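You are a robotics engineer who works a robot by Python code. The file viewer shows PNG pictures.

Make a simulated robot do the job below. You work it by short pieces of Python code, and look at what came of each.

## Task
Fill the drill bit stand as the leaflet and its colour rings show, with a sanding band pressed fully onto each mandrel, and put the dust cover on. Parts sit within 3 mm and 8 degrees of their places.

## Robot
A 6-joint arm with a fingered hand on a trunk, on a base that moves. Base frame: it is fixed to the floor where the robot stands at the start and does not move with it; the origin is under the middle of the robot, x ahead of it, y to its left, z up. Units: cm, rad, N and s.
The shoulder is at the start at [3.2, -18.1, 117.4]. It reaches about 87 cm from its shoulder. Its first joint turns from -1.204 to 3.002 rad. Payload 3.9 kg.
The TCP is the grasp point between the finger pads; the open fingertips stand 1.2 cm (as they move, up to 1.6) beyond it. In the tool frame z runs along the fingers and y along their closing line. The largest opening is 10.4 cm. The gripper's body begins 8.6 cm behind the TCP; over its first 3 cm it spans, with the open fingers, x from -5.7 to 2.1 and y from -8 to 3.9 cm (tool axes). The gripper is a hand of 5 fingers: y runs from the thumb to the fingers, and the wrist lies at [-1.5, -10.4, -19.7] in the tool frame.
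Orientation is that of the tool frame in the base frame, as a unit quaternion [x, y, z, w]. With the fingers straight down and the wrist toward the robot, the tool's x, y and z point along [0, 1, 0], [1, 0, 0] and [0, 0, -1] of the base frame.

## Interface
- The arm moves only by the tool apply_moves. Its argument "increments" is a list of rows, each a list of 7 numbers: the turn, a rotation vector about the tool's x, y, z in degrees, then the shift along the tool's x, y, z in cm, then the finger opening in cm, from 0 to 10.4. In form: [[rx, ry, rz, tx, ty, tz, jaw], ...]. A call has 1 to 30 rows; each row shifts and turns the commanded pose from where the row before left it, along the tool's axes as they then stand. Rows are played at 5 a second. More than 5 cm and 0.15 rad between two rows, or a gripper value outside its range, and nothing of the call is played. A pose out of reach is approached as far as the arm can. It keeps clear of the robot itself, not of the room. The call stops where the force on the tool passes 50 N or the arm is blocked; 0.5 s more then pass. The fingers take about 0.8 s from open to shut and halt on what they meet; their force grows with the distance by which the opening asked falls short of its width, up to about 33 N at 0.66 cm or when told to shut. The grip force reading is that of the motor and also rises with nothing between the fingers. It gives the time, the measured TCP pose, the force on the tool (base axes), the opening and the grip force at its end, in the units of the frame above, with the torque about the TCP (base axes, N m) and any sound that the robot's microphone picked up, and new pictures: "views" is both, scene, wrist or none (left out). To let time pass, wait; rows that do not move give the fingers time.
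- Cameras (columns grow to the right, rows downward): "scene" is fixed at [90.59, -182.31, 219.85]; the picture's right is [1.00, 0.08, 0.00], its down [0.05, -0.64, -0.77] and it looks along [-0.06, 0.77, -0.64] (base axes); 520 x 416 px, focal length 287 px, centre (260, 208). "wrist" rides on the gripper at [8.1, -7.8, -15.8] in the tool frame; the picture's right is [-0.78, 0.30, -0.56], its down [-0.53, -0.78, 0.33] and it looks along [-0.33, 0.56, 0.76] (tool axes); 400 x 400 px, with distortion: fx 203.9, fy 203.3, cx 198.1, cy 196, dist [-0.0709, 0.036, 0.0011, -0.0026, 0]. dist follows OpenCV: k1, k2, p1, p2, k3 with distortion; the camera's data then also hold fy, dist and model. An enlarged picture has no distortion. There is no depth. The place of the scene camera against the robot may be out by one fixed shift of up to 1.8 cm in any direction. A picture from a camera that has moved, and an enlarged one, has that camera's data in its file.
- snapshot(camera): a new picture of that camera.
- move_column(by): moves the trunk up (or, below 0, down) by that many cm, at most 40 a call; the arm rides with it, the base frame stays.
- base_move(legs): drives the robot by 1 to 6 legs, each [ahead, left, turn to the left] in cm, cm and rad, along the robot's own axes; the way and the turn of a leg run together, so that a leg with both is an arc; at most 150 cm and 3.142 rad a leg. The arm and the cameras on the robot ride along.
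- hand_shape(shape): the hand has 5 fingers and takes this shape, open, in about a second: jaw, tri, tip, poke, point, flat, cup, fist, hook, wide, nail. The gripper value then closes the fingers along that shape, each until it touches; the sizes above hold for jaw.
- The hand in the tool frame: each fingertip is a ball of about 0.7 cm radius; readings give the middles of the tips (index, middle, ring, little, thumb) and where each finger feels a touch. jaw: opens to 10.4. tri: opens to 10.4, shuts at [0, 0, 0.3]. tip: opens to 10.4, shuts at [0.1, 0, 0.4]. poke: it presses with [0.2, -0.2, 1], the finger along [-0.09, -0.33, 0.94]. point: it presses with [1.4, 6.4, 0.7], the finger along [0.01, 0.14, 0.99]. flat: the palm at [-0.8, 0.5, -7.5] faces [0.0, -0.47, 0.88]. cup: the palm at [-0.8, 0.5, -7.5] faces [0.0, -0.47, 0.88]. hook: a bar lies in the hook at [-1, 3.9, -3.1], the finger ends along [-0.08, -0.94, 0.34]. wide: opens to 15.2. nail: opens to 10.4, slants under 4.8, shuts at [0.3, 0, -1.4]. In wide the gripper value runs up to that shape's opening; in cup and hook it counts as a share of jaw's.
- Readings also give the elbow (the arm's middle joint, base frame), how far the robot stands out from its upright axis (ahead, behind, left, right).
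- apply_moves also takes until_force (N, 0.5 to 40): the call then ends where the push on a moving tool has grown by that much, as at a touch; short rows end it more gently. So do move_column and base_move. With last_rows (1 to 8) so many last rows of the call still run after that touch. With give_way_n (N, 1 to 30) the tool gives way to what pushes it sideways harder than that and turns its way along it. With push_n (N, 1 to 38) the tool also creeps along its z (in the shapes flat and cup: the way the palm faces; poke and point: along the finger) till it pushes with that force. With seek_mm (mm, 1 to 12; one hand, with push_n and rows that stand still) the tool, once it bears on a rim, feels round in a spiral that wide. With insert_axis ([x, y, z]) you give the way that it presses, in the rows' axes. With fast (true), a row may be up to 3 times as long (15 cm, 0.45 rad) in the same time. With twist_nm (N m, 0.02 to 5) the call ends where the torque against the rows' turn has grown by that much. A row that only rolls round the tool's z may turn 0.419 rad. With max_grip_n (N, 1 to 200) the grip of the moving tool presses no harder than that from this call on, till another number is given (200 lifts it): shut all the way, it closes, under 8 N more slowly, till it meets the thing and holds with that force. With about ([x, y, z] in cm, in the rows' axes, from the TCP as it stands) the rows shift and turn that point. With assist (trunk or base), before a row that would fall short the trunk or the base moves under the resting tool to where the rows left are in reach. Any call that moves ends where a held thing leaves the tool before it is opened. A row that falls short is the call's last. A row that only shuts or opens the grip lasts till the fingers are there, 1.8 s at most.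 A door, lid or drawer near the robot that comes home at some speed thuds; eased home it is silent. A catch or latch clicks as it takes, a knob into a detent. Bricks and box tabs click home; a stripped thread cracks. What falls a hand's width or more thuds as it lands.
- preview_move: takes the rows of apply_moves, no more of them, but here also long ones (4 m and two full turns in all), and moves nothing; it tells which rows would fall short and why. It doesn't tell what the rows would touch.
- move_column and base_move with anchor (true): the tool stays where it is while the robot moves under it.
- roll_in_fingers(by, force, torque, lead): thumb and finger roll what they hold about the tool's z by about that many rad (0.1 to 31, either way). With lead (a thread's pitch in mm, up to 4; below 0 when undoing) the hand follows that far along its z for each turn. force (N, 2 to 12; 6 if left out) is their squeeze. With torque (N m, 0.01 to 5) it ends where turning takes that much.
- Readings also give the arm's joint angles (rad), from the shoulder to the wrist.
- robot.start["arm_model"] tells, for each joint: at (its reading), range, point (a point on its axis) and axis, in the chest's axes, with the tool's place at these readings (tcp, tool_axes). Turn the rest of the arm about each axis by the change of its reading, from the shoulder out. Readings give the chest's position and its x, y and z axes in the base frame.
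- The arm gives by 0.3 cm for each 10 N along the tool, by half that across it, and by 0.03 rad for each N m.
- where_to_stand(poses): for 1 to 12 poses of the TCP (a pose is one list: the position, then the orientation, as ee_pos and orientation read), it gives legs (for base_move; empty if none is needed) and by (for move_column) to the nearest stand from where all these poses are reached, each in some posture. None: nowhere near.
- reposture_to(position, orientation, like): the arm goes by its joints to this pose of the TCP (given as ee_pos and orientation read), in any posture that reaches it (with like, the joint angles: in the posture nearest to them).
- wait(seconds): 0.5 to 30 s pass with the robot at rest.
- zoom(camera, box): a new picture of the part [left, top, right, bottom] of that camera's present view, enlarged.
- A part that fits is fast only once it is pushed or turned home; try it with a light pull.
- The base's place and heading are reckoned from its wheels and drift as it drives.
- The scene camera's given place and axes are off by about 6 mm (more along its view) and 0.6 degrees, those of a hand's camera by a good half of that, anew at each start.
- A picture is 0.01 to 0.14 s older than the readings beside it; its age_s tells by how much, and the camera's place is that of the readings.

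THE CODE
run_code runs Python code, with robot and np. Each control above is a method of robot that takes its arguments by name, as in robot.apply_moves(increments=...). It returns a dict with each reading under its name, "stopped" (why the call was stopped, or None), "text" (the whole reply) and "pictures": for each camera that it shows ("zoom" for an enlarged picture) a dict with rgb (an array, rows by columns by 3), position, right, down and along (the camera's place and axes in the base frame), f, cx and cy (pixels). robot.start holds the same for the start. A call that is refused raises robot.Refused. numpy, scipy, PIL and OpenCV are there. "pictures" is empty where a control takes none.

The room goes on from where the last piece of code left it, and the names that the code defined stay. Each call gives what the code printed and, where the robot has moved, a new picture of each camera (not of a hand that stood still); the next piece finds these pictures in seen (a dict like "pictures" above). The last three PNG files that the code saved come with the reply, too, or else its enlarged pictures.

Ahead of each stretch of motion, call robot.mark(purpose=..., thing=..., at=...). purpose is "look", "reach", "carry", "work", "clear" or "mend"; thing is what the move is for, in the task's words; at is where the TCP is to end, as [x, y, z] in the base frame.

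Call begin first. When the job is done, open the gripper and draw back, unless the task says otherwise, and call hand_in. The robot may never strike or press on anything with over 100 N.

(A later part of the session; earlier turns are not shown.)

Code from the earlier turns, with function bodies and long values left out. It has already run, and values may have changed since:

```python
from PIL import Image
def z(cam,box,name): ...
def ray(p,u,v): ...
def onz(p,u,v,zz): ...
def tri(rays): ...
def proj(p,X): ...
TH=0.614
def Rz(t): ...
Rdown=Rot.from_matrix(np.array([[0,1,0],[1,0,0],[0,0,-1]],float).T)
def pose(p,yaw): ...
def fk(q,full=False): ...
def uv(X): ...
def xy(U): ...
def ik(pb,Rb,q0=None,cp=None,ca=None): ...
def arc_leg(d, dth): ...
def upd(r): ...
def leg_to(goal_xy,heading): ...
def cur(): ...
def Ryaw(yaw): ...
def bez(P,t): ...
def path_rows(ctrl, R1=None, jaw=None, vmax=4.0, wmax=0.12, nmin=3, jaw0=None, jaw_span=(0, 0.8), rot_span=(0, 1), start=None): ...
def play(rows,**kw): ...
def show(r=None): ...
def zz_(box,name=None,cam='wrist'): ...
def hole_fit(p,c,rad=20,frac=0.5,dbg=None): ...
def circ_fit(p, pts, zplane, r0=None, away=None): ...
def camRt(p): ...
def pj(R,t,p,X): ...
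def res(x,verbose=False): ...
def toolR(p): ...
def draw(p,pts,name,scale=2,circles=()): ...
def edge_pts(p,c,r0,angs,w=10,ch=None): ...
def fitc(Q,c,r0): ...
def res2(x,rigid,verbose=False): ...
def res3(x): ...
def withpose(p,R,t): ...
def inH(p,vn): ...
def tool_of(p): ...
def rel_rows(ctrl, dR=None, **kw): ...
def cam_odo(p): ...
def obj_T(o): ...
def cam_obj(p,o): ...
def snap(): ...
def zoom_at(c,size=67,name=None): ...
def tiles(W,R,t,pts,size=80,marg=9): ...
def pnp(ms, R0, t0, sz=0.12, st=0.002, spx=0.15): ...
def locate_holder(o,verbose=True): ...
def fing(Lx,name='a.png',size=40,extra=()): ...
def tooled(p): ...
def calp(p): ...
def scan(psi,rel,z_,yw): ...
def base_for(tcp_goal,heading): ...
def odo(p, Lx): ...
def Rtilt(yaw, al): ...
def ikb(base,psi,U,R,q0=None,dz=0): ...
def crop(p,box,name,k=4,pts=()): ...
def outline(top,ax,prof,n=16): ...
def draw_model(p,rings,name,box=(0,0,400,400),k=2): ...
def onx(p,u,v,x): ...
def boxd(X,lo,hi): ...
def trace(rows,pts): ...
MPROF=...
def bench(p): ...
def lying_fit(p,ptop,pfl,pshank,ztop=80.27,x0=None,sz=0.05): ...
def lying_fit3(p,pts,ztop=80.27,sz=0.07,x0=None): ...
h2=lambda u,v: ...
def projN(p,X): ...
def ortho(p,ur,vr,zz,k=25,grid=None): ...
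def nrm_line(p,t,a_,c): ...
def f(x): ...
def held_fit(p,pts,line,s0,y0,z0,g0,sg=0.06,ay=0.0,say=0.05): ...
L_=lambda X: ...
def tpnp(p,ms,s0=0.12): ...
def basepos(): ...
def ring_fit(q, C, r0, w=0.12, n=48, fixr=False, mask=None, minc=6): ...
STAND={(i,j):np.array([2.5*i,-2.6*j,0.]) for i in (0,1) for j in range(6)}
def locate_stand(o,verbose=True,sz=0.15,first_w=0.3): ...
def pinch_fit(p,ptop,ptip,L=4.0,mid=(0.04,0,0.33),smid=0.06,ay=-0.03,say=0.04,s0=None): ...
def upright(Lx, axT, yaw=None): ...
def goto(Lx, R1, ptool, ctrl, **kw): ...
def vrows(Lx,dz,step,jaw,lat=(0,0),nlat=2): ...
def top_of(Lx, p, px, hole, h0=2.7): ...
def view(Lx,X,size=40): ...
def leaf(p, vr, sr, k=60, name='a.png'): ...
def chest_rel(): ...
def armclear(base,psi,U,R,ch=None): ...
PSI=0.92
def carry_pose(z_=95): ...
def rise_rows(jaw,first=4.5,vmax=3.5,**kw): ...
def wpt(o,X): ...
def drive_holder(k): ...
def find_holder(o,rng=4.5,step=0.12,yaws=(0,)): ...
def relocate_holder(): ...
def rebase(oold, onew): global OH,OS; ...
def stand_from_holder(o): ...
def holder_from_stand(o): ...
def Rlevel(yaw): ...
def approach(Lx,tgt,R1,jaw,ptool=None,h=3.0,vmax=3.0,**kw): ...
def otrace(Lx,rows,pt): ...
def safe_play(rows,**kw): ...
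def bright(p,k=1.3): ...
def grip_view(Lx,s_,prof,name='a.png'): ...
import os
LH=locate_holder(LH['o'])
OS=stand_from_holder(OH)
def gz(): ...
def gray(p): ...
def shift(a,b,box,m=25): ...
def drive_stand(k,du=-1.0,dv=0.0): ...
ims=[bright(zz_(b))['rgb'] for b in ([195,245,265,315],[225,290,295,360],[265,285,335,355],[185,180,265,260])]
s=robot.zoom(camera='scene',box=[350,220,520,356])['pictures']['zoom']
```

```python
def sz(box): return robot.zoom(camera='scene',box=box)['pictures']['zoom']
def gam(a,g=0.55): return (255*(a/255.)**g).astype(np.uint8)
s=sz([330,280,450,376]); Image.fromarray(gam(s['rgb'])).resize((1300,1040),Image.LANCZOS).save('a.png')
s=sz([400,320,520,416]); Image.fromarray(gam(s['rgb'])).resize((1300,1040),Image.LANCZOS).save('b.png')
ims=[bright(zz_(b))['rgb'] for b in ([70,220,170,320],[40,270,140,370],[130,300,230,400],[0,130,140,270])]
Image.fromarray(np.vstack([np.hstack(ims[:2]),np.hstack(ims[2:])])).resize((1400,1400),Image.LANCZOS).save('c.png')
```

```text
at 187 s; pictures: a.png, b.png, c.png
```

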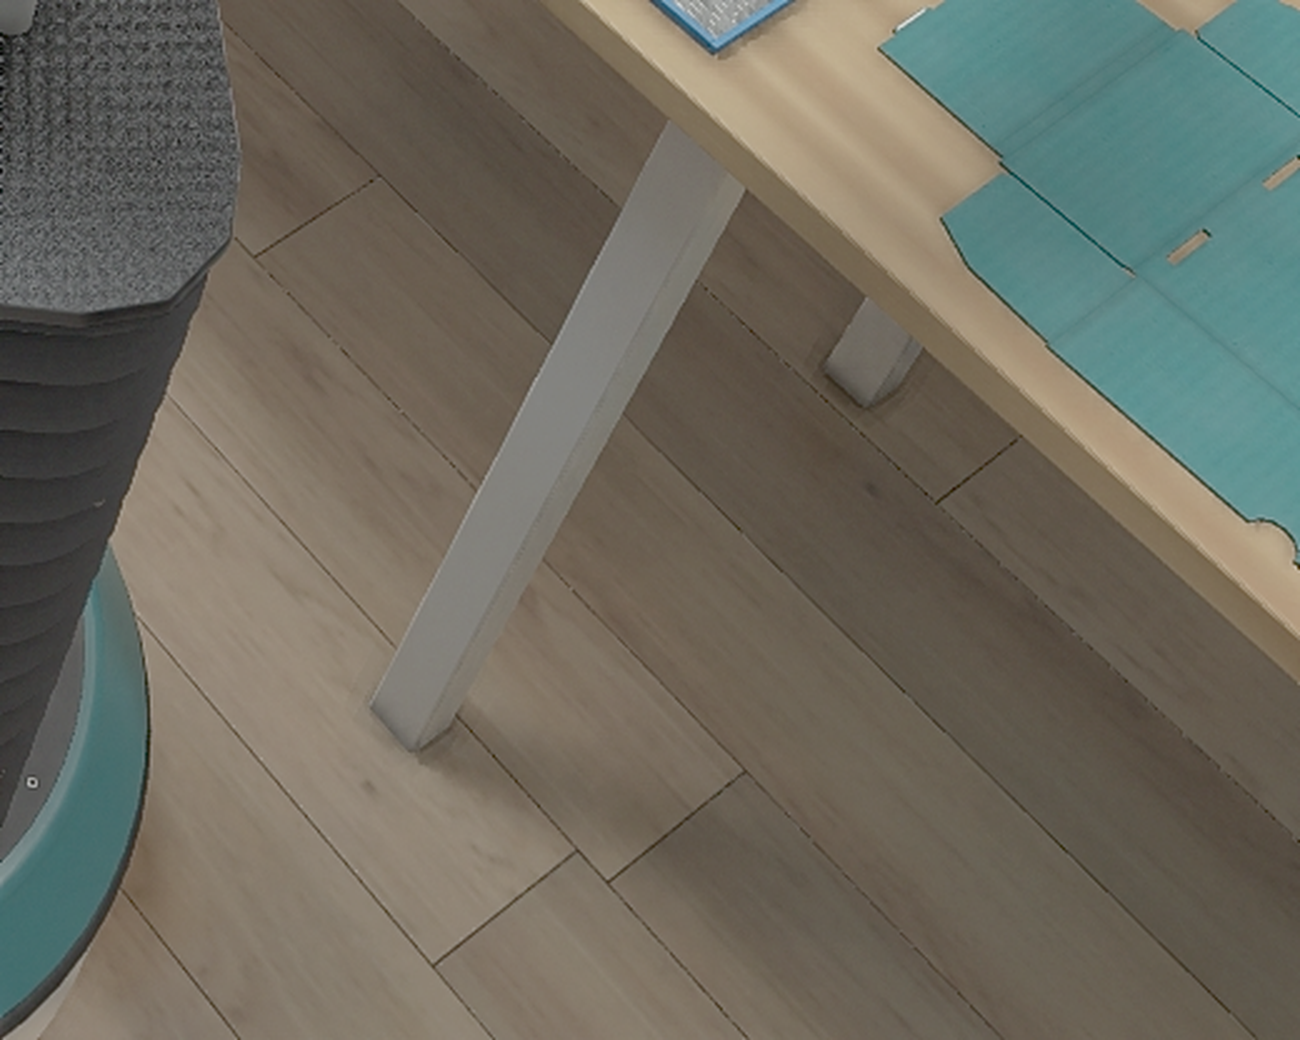

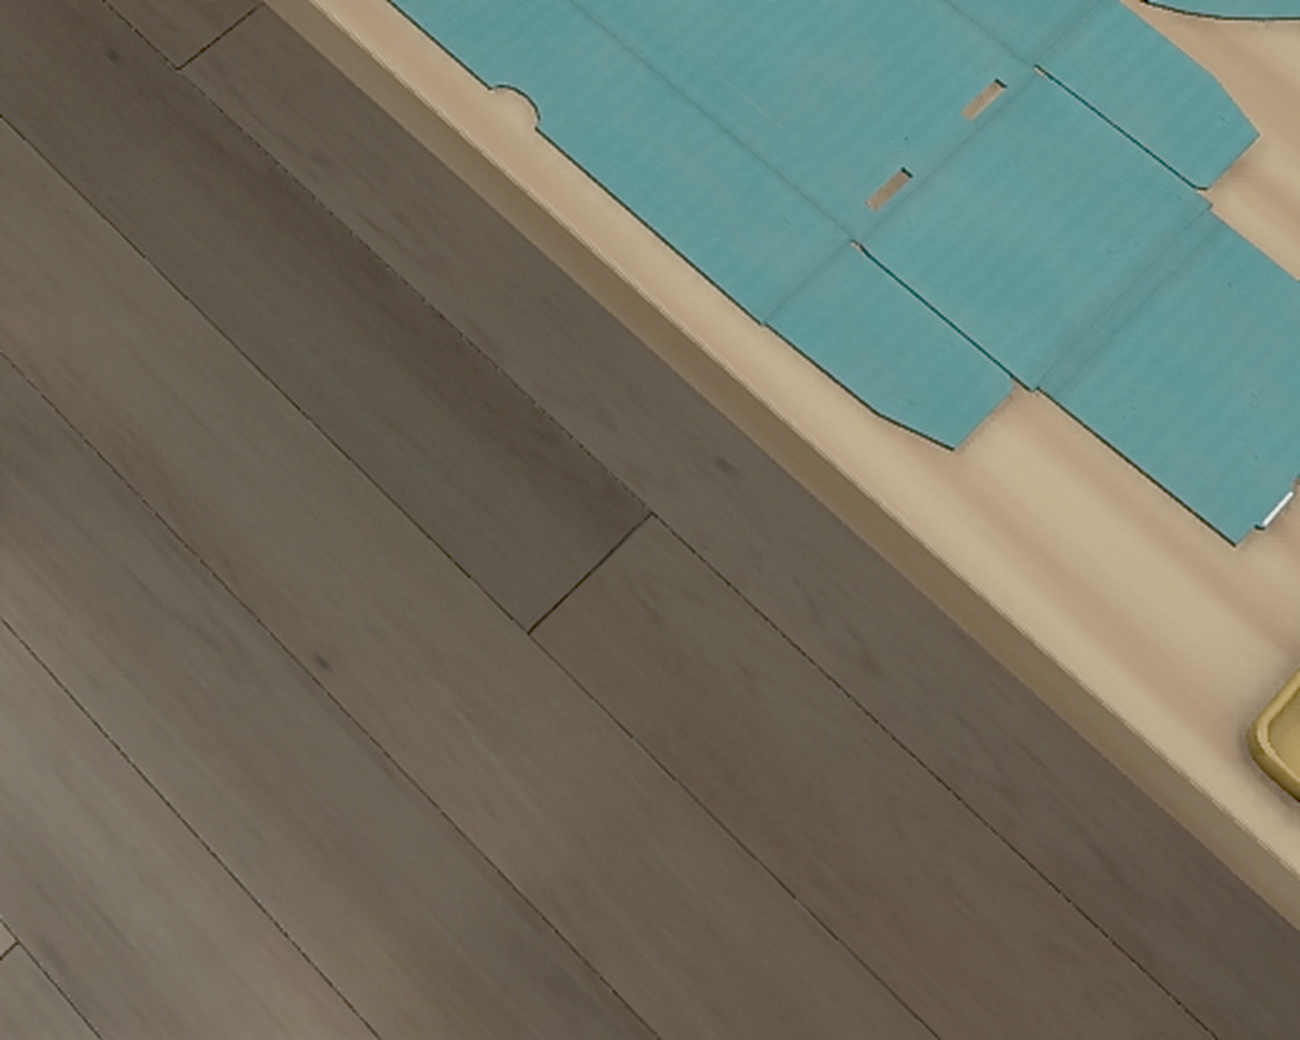

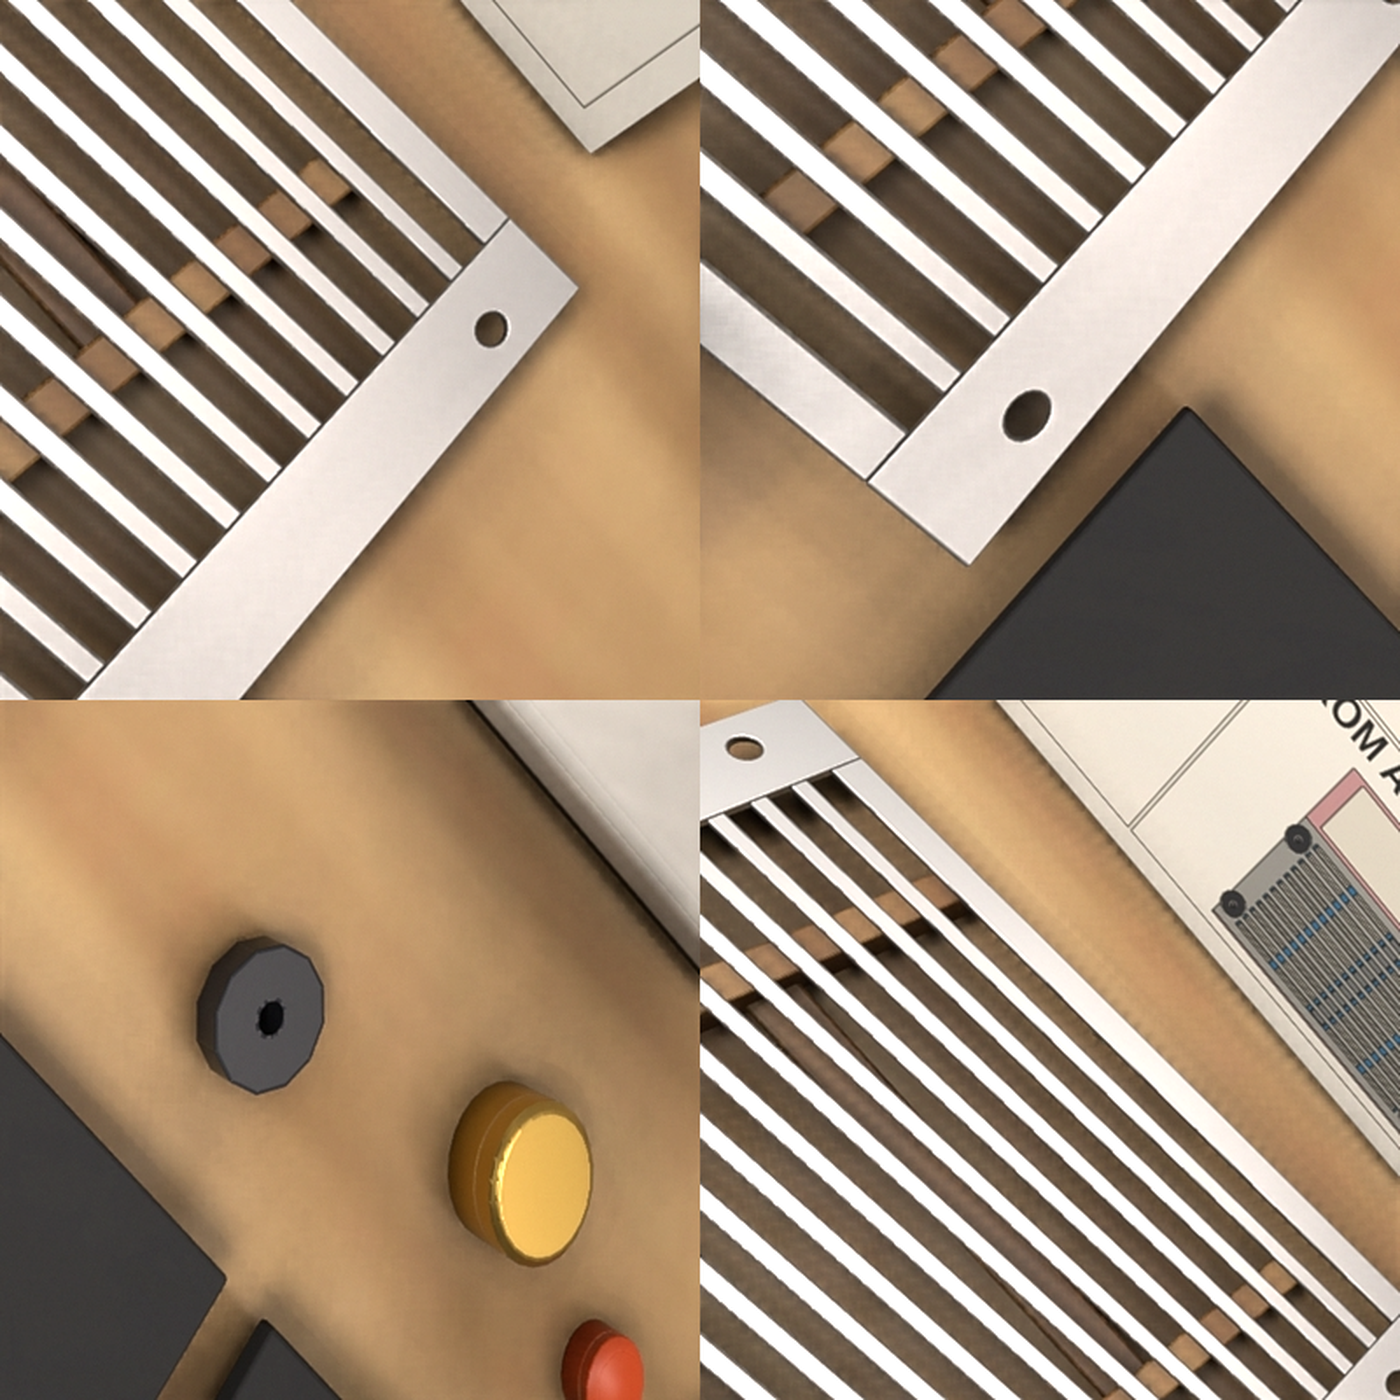

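```python
g=xy([48.0,-152,0])
robot.mark(purpose="mend",thing="dropped second mandrel",at=[float(v) for v in xy([125,-150,95])])
r=upd(robot.base_move(legs=[leg_to(g,TH+PSI)])); show(r); print(basepos())
W=snap()
ims=[bright(zz_(b))['rgb'] for b in ([60,100,220,260],[120,190,280,350])]
Image.fromarray(np.hstack(ims)).resize((1600,800),Image.LANCZOS).save('a.png')
s=sz([385,205,485,285]); Image.fromarray(s['rgb']).resize((1300,1040),Image.LANCZOS).save('b.png')
```

```text
t 189.2 uv [ 124.39 -150.7    95.16] rot [0.01 0.01 0.38] F [0.7, -0.3, 0.1] open 0.0 grip 9.0 stopped None tips [0.22, 0.45, 0.39] [-0.06, -0.63, 0.43]
(array([  47.54, -152.27]), 0.913)
at 192 s; pictures: scene, wrist, a.png, b.png
```

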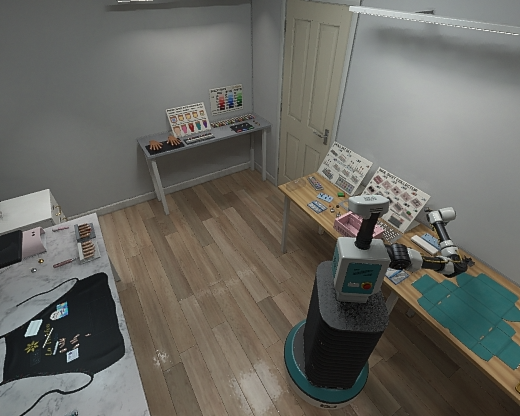

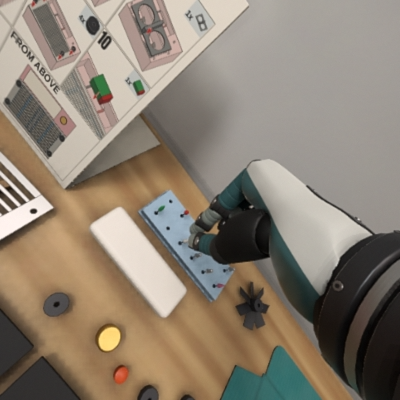

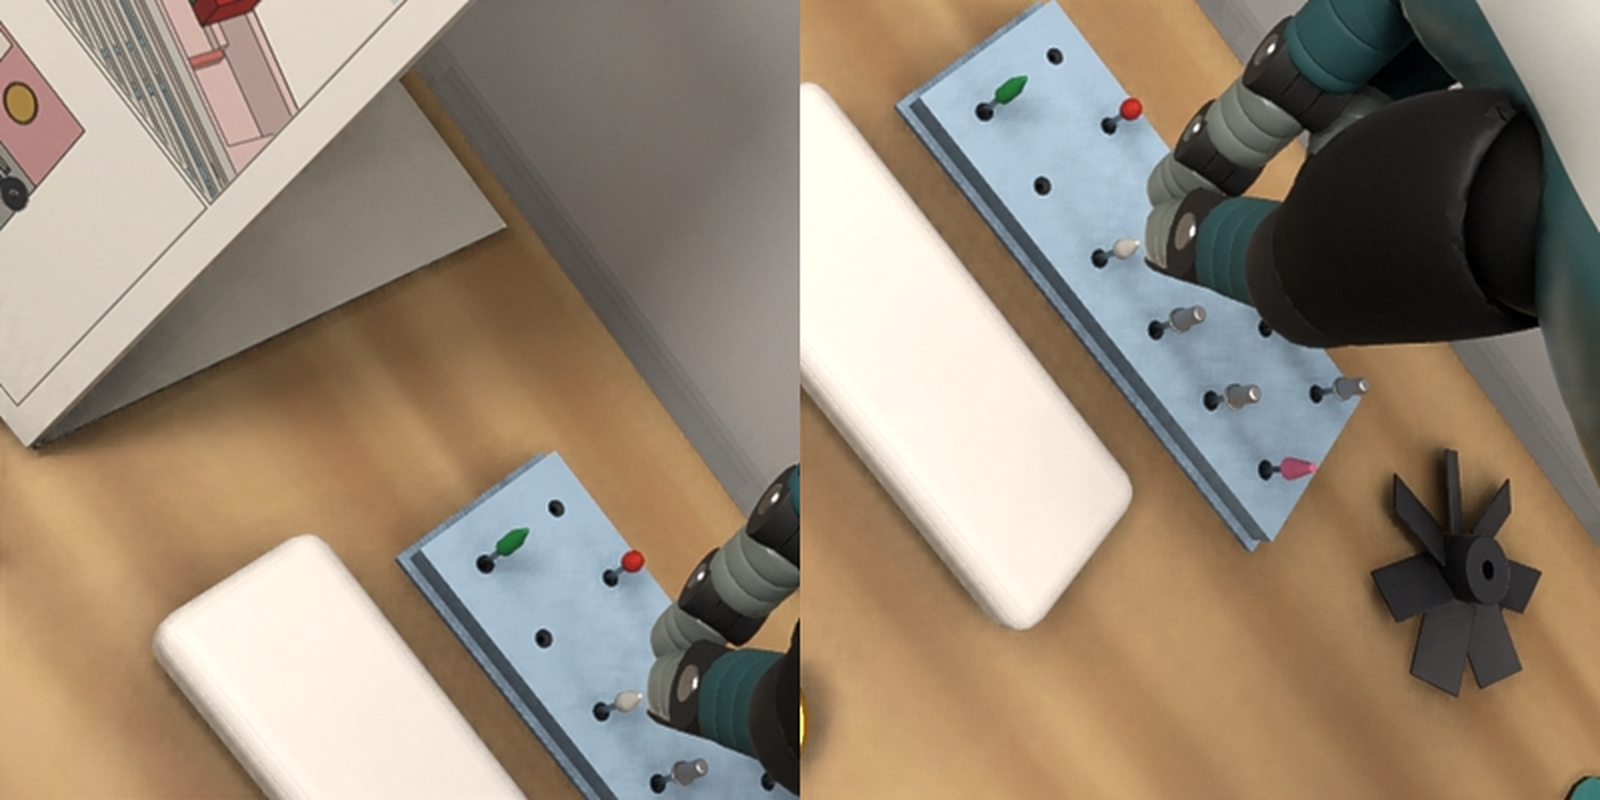

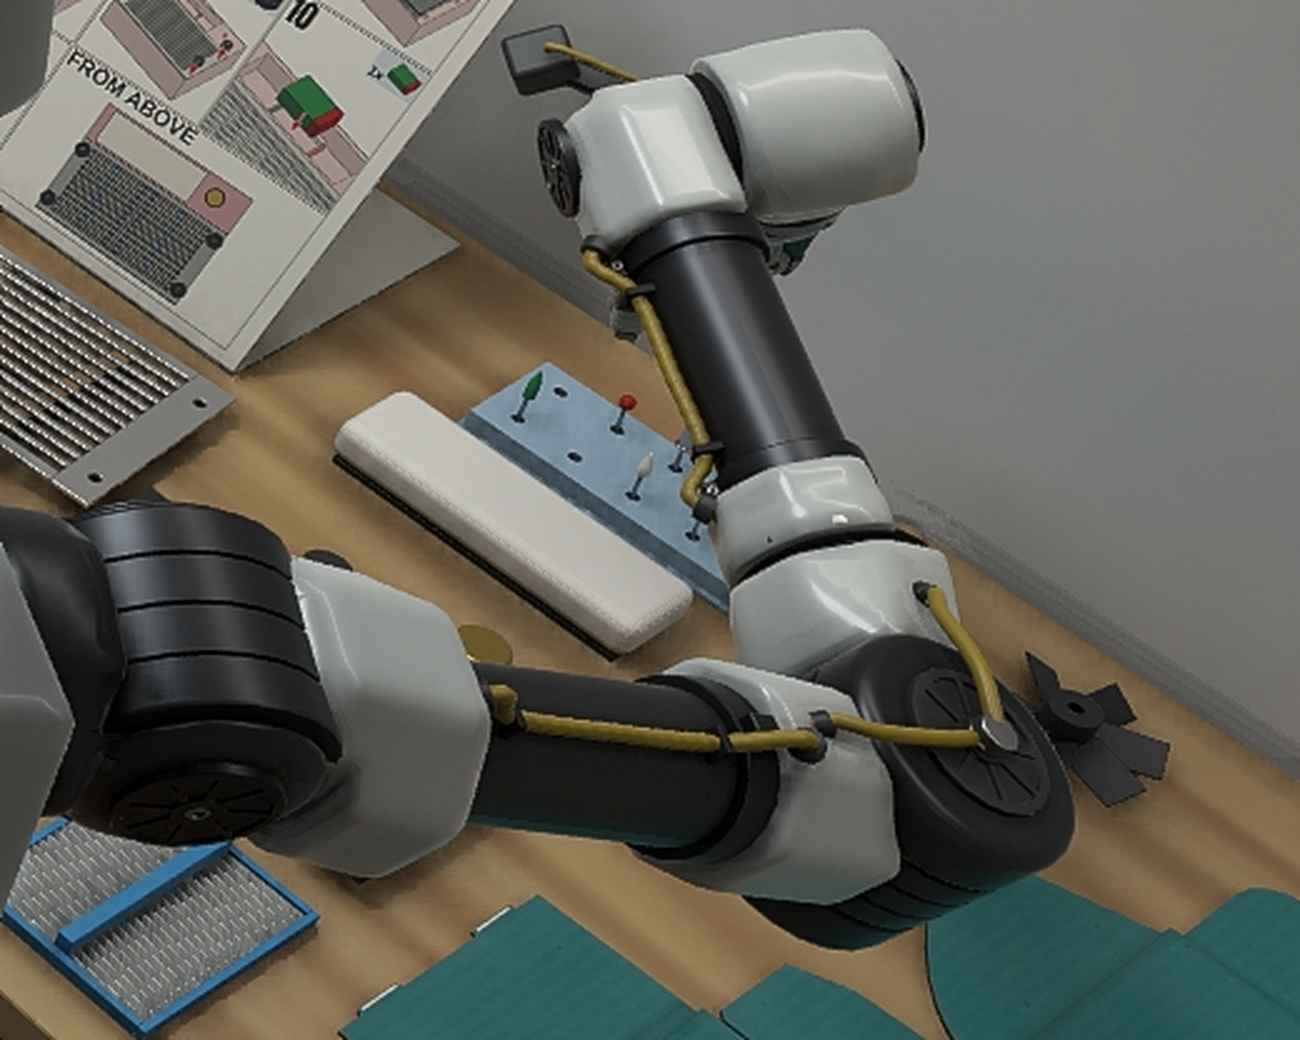

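```python
print(robot.wait(seconds=0.5)['text'])
def mosaic(box,nx,ny,name,g=0.7):
    l,t,r_,b=box; w=(r_-l)//nx; h=(b-t)//ny
    im=np.vstack([np.hstack([sz([l+i*w,t+j*h,l+(i+1)*w,t+(j+1)*h])['rgb'] for i in range(nx)]) for j in range(ny)])
    Image.fromarray(gam(im,g)).save(name); return im
m1=mosaic([250,200,520,416],3,3,'a.png')
```

```text
clock: 194.1
ee_pos: [188.52, -51.52, 95.15]
orientation: [0.283, 0.959, -0.002, -0.004]
ft_force: [-0.3, -0.4, 0.2]
mean force: [0.2, -0.12, 0.08]
ft_torque: [-0.03, -0.01, -0.01]
opening: 0.0
finger_force: 8.6
shape: tip
fingertips: [[0.2, 0.32, 0.4], [-0.93, -0.37, -4.67], [-2.53, -0.65, -5.52], [-3.58, -0.87, -6.17], [-0.17, -0.77, 0.39]]
joint angles: [0.293, 1.225, 0.0, 1.646, 0.878, -1.272, 0.616]
elbow: [176.04, -90.52, 106.98]
trunk travel left (down, up): [-28.1, 17.6]
robot x, y, heading: [126.59, -97.07, 1.527]
stands out: [52.5, 32.4, 29.4, 66.7]
chest position: [126.99, -97.57, 117.59]
chest axes: [[0.0408, 0.9957, -0.0834], [-0.9991, 0.0413, 0.0043], [0.0078, 0.0832, 0.9965]]
at 196 s; pictures: scene, wrist, a.png
```

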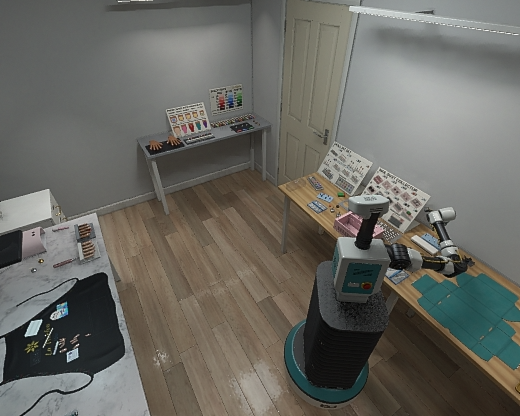

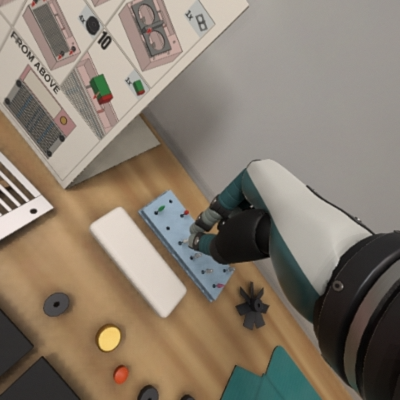

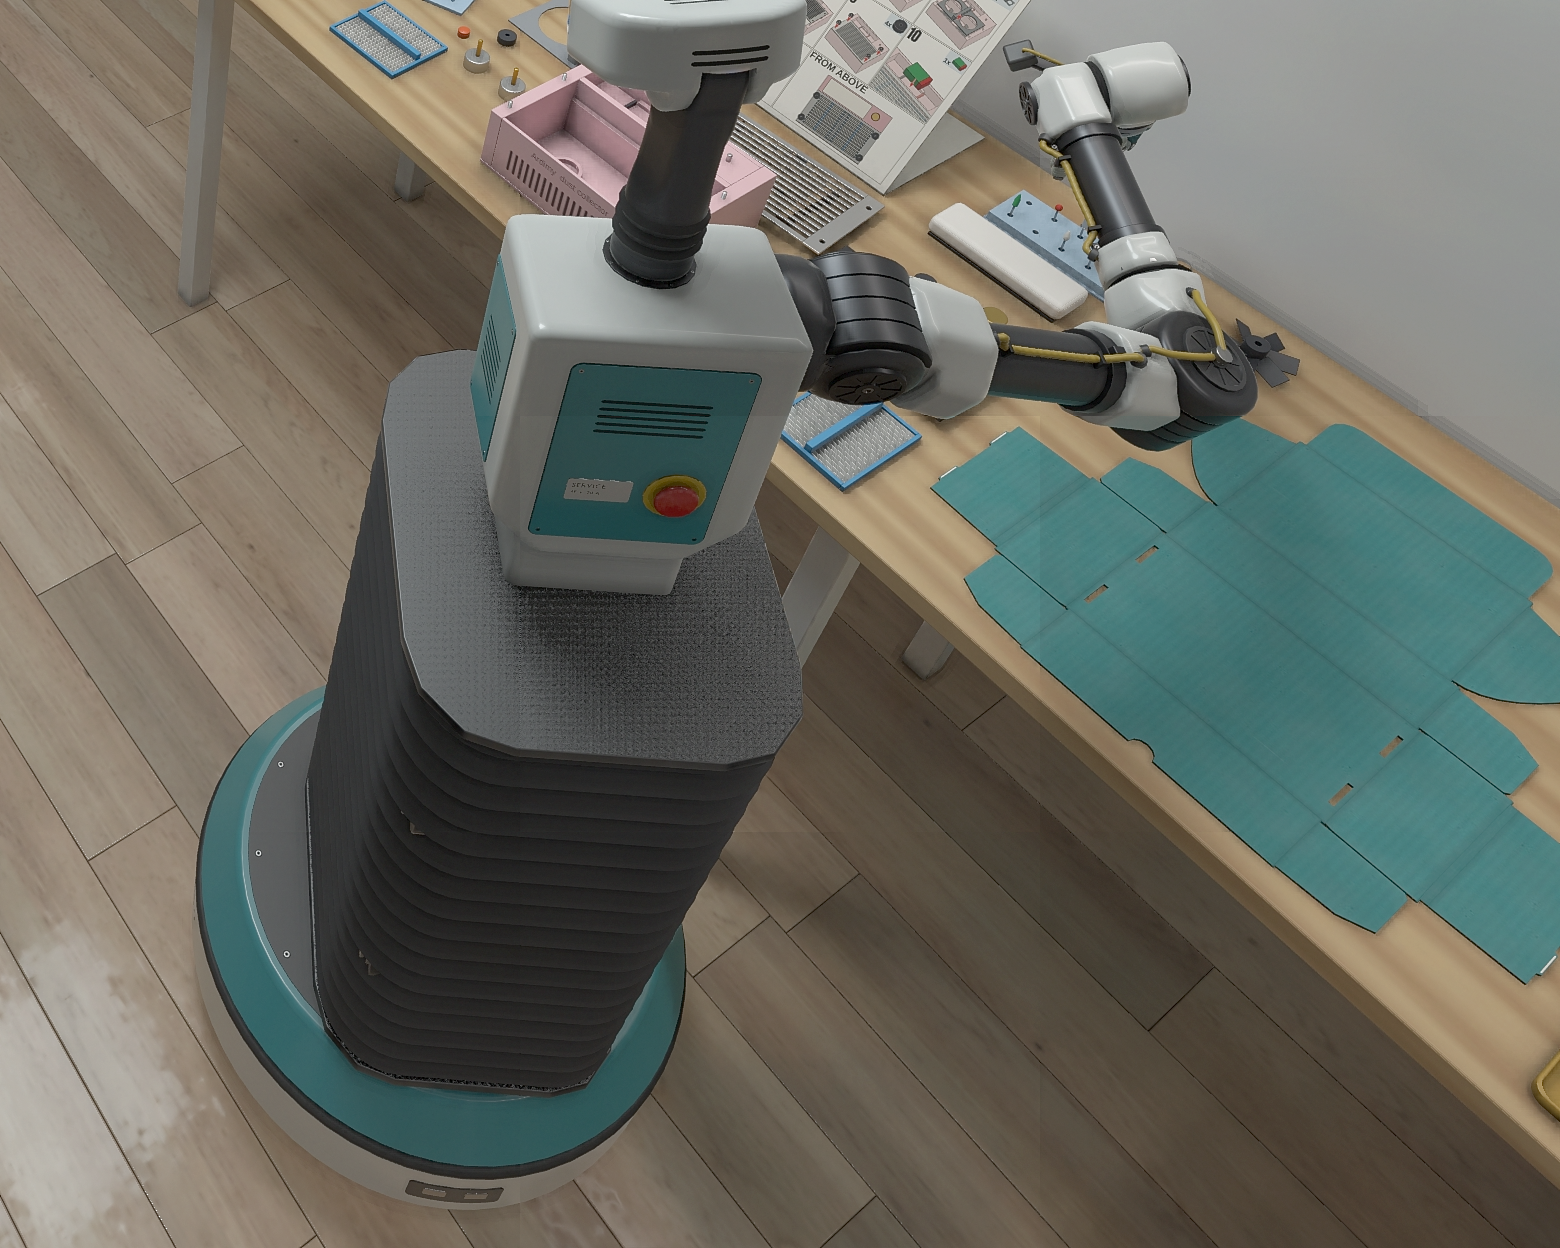

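```python
g=xy([127.5,-155,96]); R1=Rz(TH-0.8)*Rdown
rows=path_rows([g],R1,jaw=1.5,wmax=0.14)
print(robot.preview_move(increments=rows)['text'])
```

```text
every row is in reach
fingertips at the last pose, as now bent (base frame): [[193.9, -52.8, 95.6], [193.0, -53.8, 100.7], [192.4, -55.3, 101.5], [192.1, -56.4, 102.2], [192.7, -53.0, 95.6]]
at 198 s; pictures: scene, wrist
```

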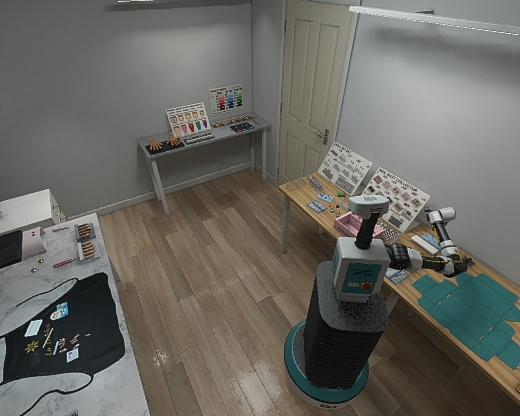

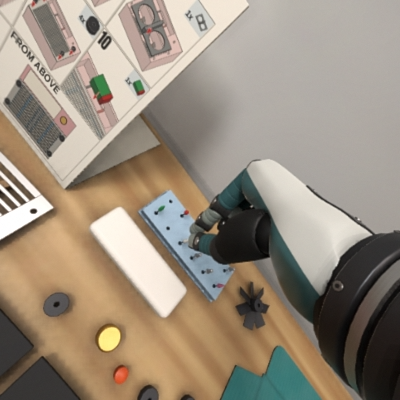

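```python
robot.mark(purpose="mend",thing="dropped second mandrel",at=[float(v) for v in g])
r=play(rows); show(r)
W=snap()
im=np.vstack([np.hstack([zz_([l,t,l+130,t+130])['rgb'] for l in (10,140,270)]) for t in (110,240)])
Image.fromarray(gam(im,0.8)).resize((1650,1100),Image.LANCZOS).save('a.png')
```

```text
t 201.5 uv [ 127.56 -154.84   96.06] rot [-0.  -0.  -0.8] F [-1.1, -0.4, 0.8] open 1.58 grip 0.1 stopped None tips [0.09, 1.31, 0.34] [0.02, -1.48, 0.41]
{"joints allow a turn about the tool's z of": [0.698, -2.269]}
at 202 s; pictures: scene, wrist, a.png
```

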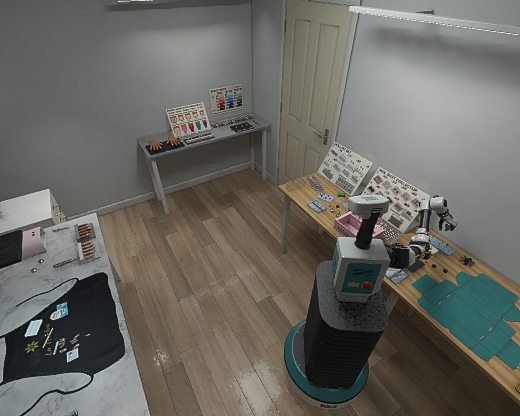

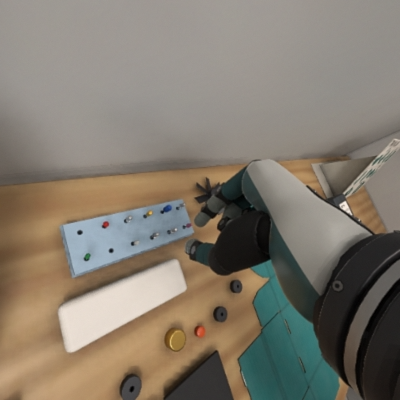

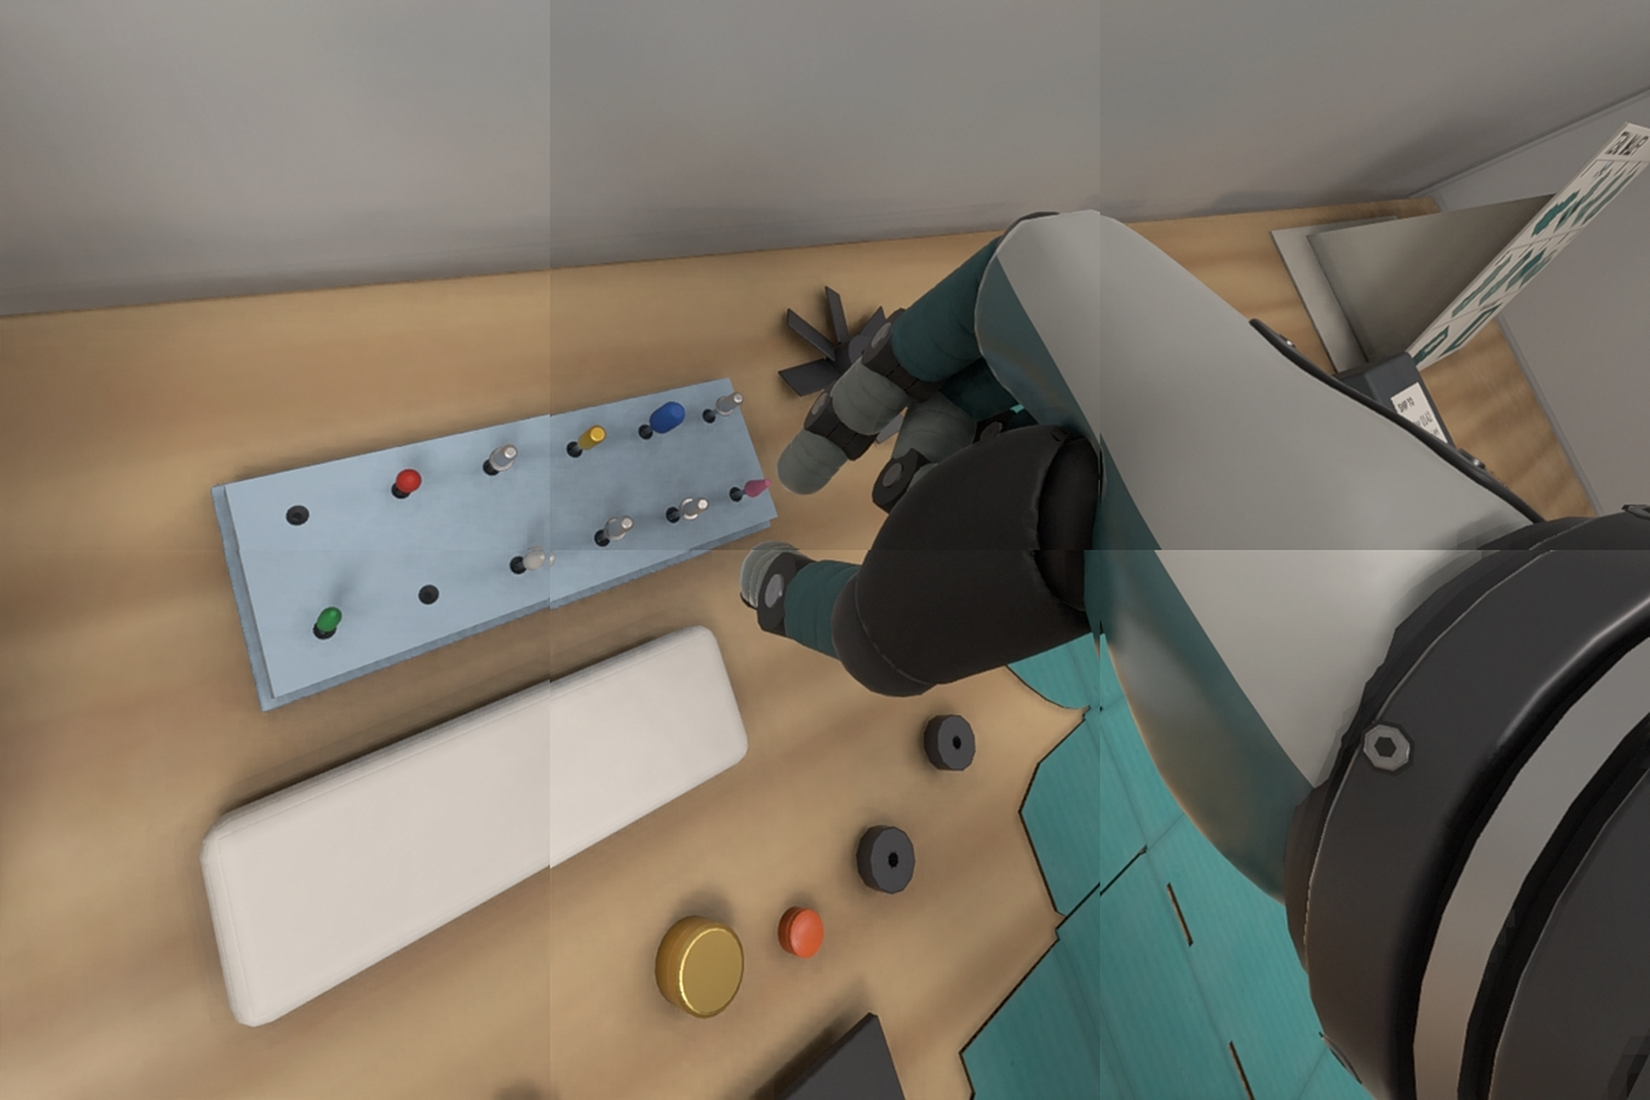

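```python
S1=sz([255,150,345,222]); Image.fromarray(gam(S1['rgb'],0.7)).resize((1040,832),Image.LANCZOS).save('a.png')
m1=mosaic([430,230,520,374],1,2,'b.png')
ims=[zz_(b)['rgb'] for b in ([300,130,400,230],[180,160,240,220],[230,270,360,400],[100,290,210,400])]
Image.fromarray(gam(np.vstack([np.hstack(ims[:2]),np.hstack(ims[2:])]),0.7)).resize((1400,1400),Image.LANCZOS).save('c.png')
```

```text
at 202 s; pictures: a.png, b.png, c.png
```

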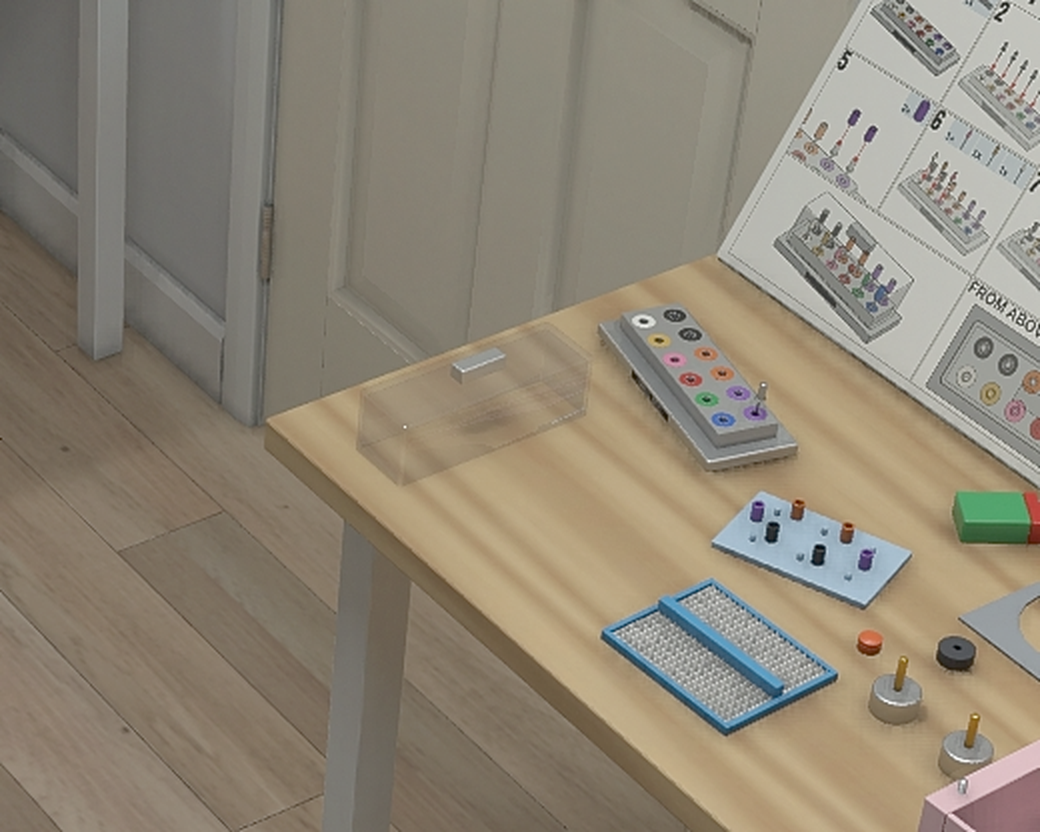

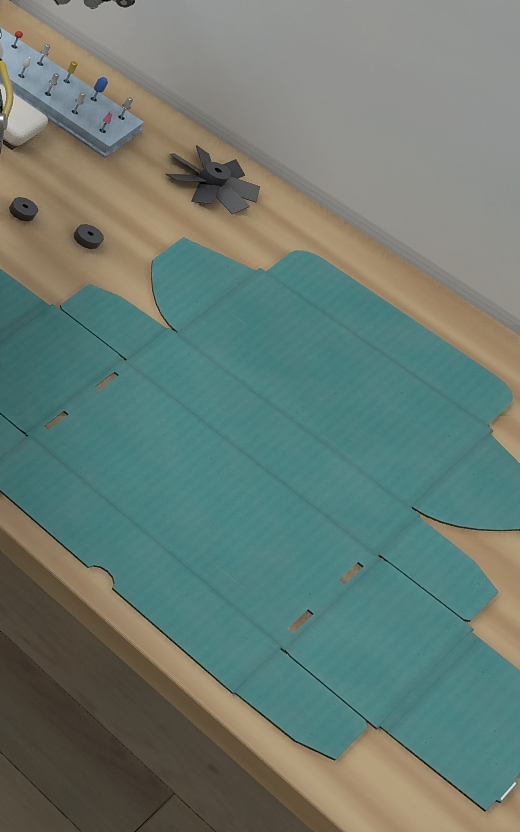

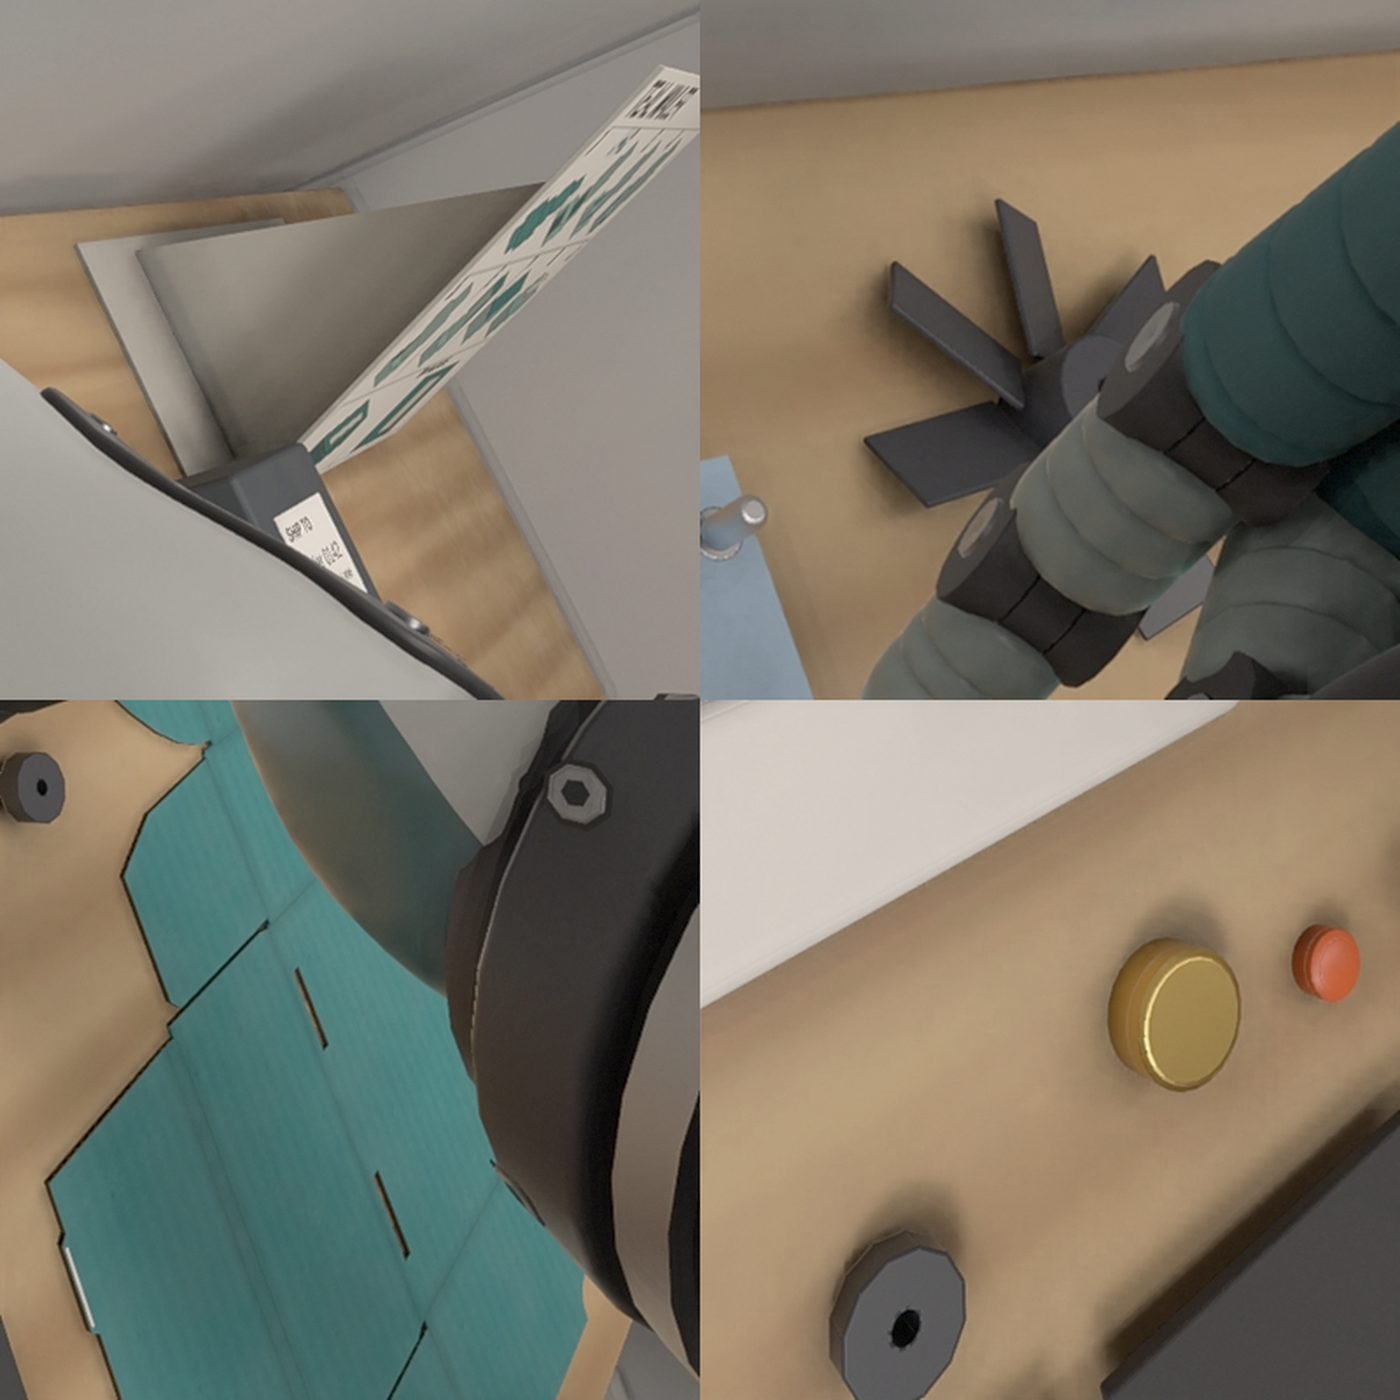

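```python
for px in [(2,212),(60,262),(140,335),(222,408)]:
    print('wall base',uv(onz(S1,px[0]/2,px[1]/2,0.0)))
print('bench corner',uv(onz(S1,266/2,420/2,80)))
S2=sz([430,230,520,302])
for px in [(140,103),(320,215),(505,328)]: print('back edge',uv(onz(S2,*px,80)))
for z_ in (0.5,10,20):
    for P in ([60,-150,z_],[100,-190,z_]):
        try: print(P,robot.where_to_stand(poses=[[*map(float,xy(P)),*map(float,(Rz(TH)*Rdown).as_quat())]])['text'])
        except Exception as e: print(P,e)
```

```text
wall base [143.6  106.69   0.  ]
wall base [143.97  93.16   0.  ]
wall base [144.01  74.7    0.  ]
wall base [144.24  57.2    0.  ]
bench corner [ 82.41 -39.75  80.  ]
back edge [ 143.35 -156.35   80.  ]
back edge [ 144.5 -175.5   80. ]
back edge [ 145.81 -192.63   80.  ]
[60, -150, 0.5] legs: None
by: None
[100, -190, 0.5] legs: None
by: None
[60, -150, 10] legs: None
by: None
[100, -190, 10] legs: None
by: None
[60, -150, 20] legs: [[-7.5, 22.5, 0.0]]
by: -20.0
[100, -190, 20] legs: [[-22.5, -30.0, 0.0]]
by: -20.0
at 202 s; pictures: scene, wrist, 495_zoom.png
```

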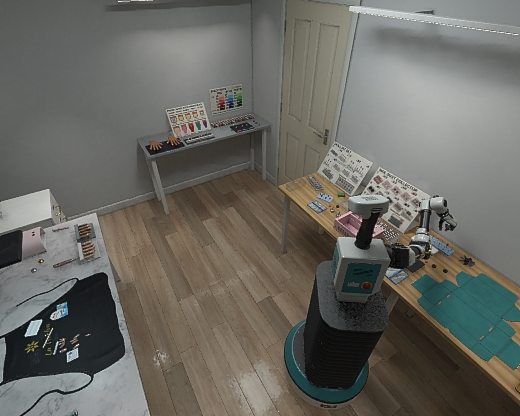

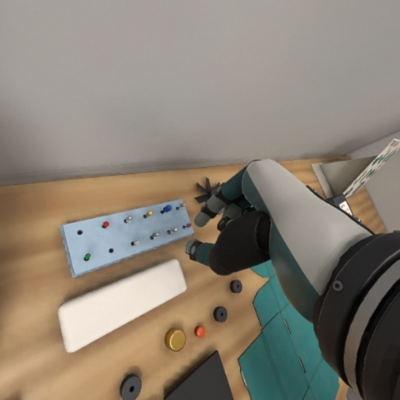

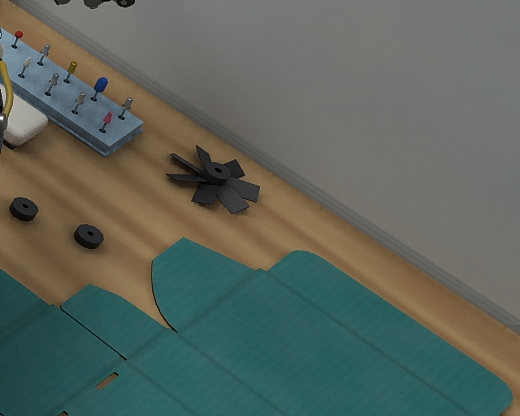

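```python
m=mosaic([325,190,445,286],2,2,'t.png'); Image.fromarray(gam(m,0.75)).resize((1560,1248),Image.LANCZOS).save('a.png')
im=np.vstack([np.hstack([zz_([l,t,l+100,t+100])['rgb'] for l in (0,100,200)]) for t in (200,300)])
Image.fromarray(gam(im,0.7)).resize((1500,1000),Image.LANCZOS).save('b.png'); os.remove('t.png')
```

```text
at 202 s; pictures: a.png, b.png
```

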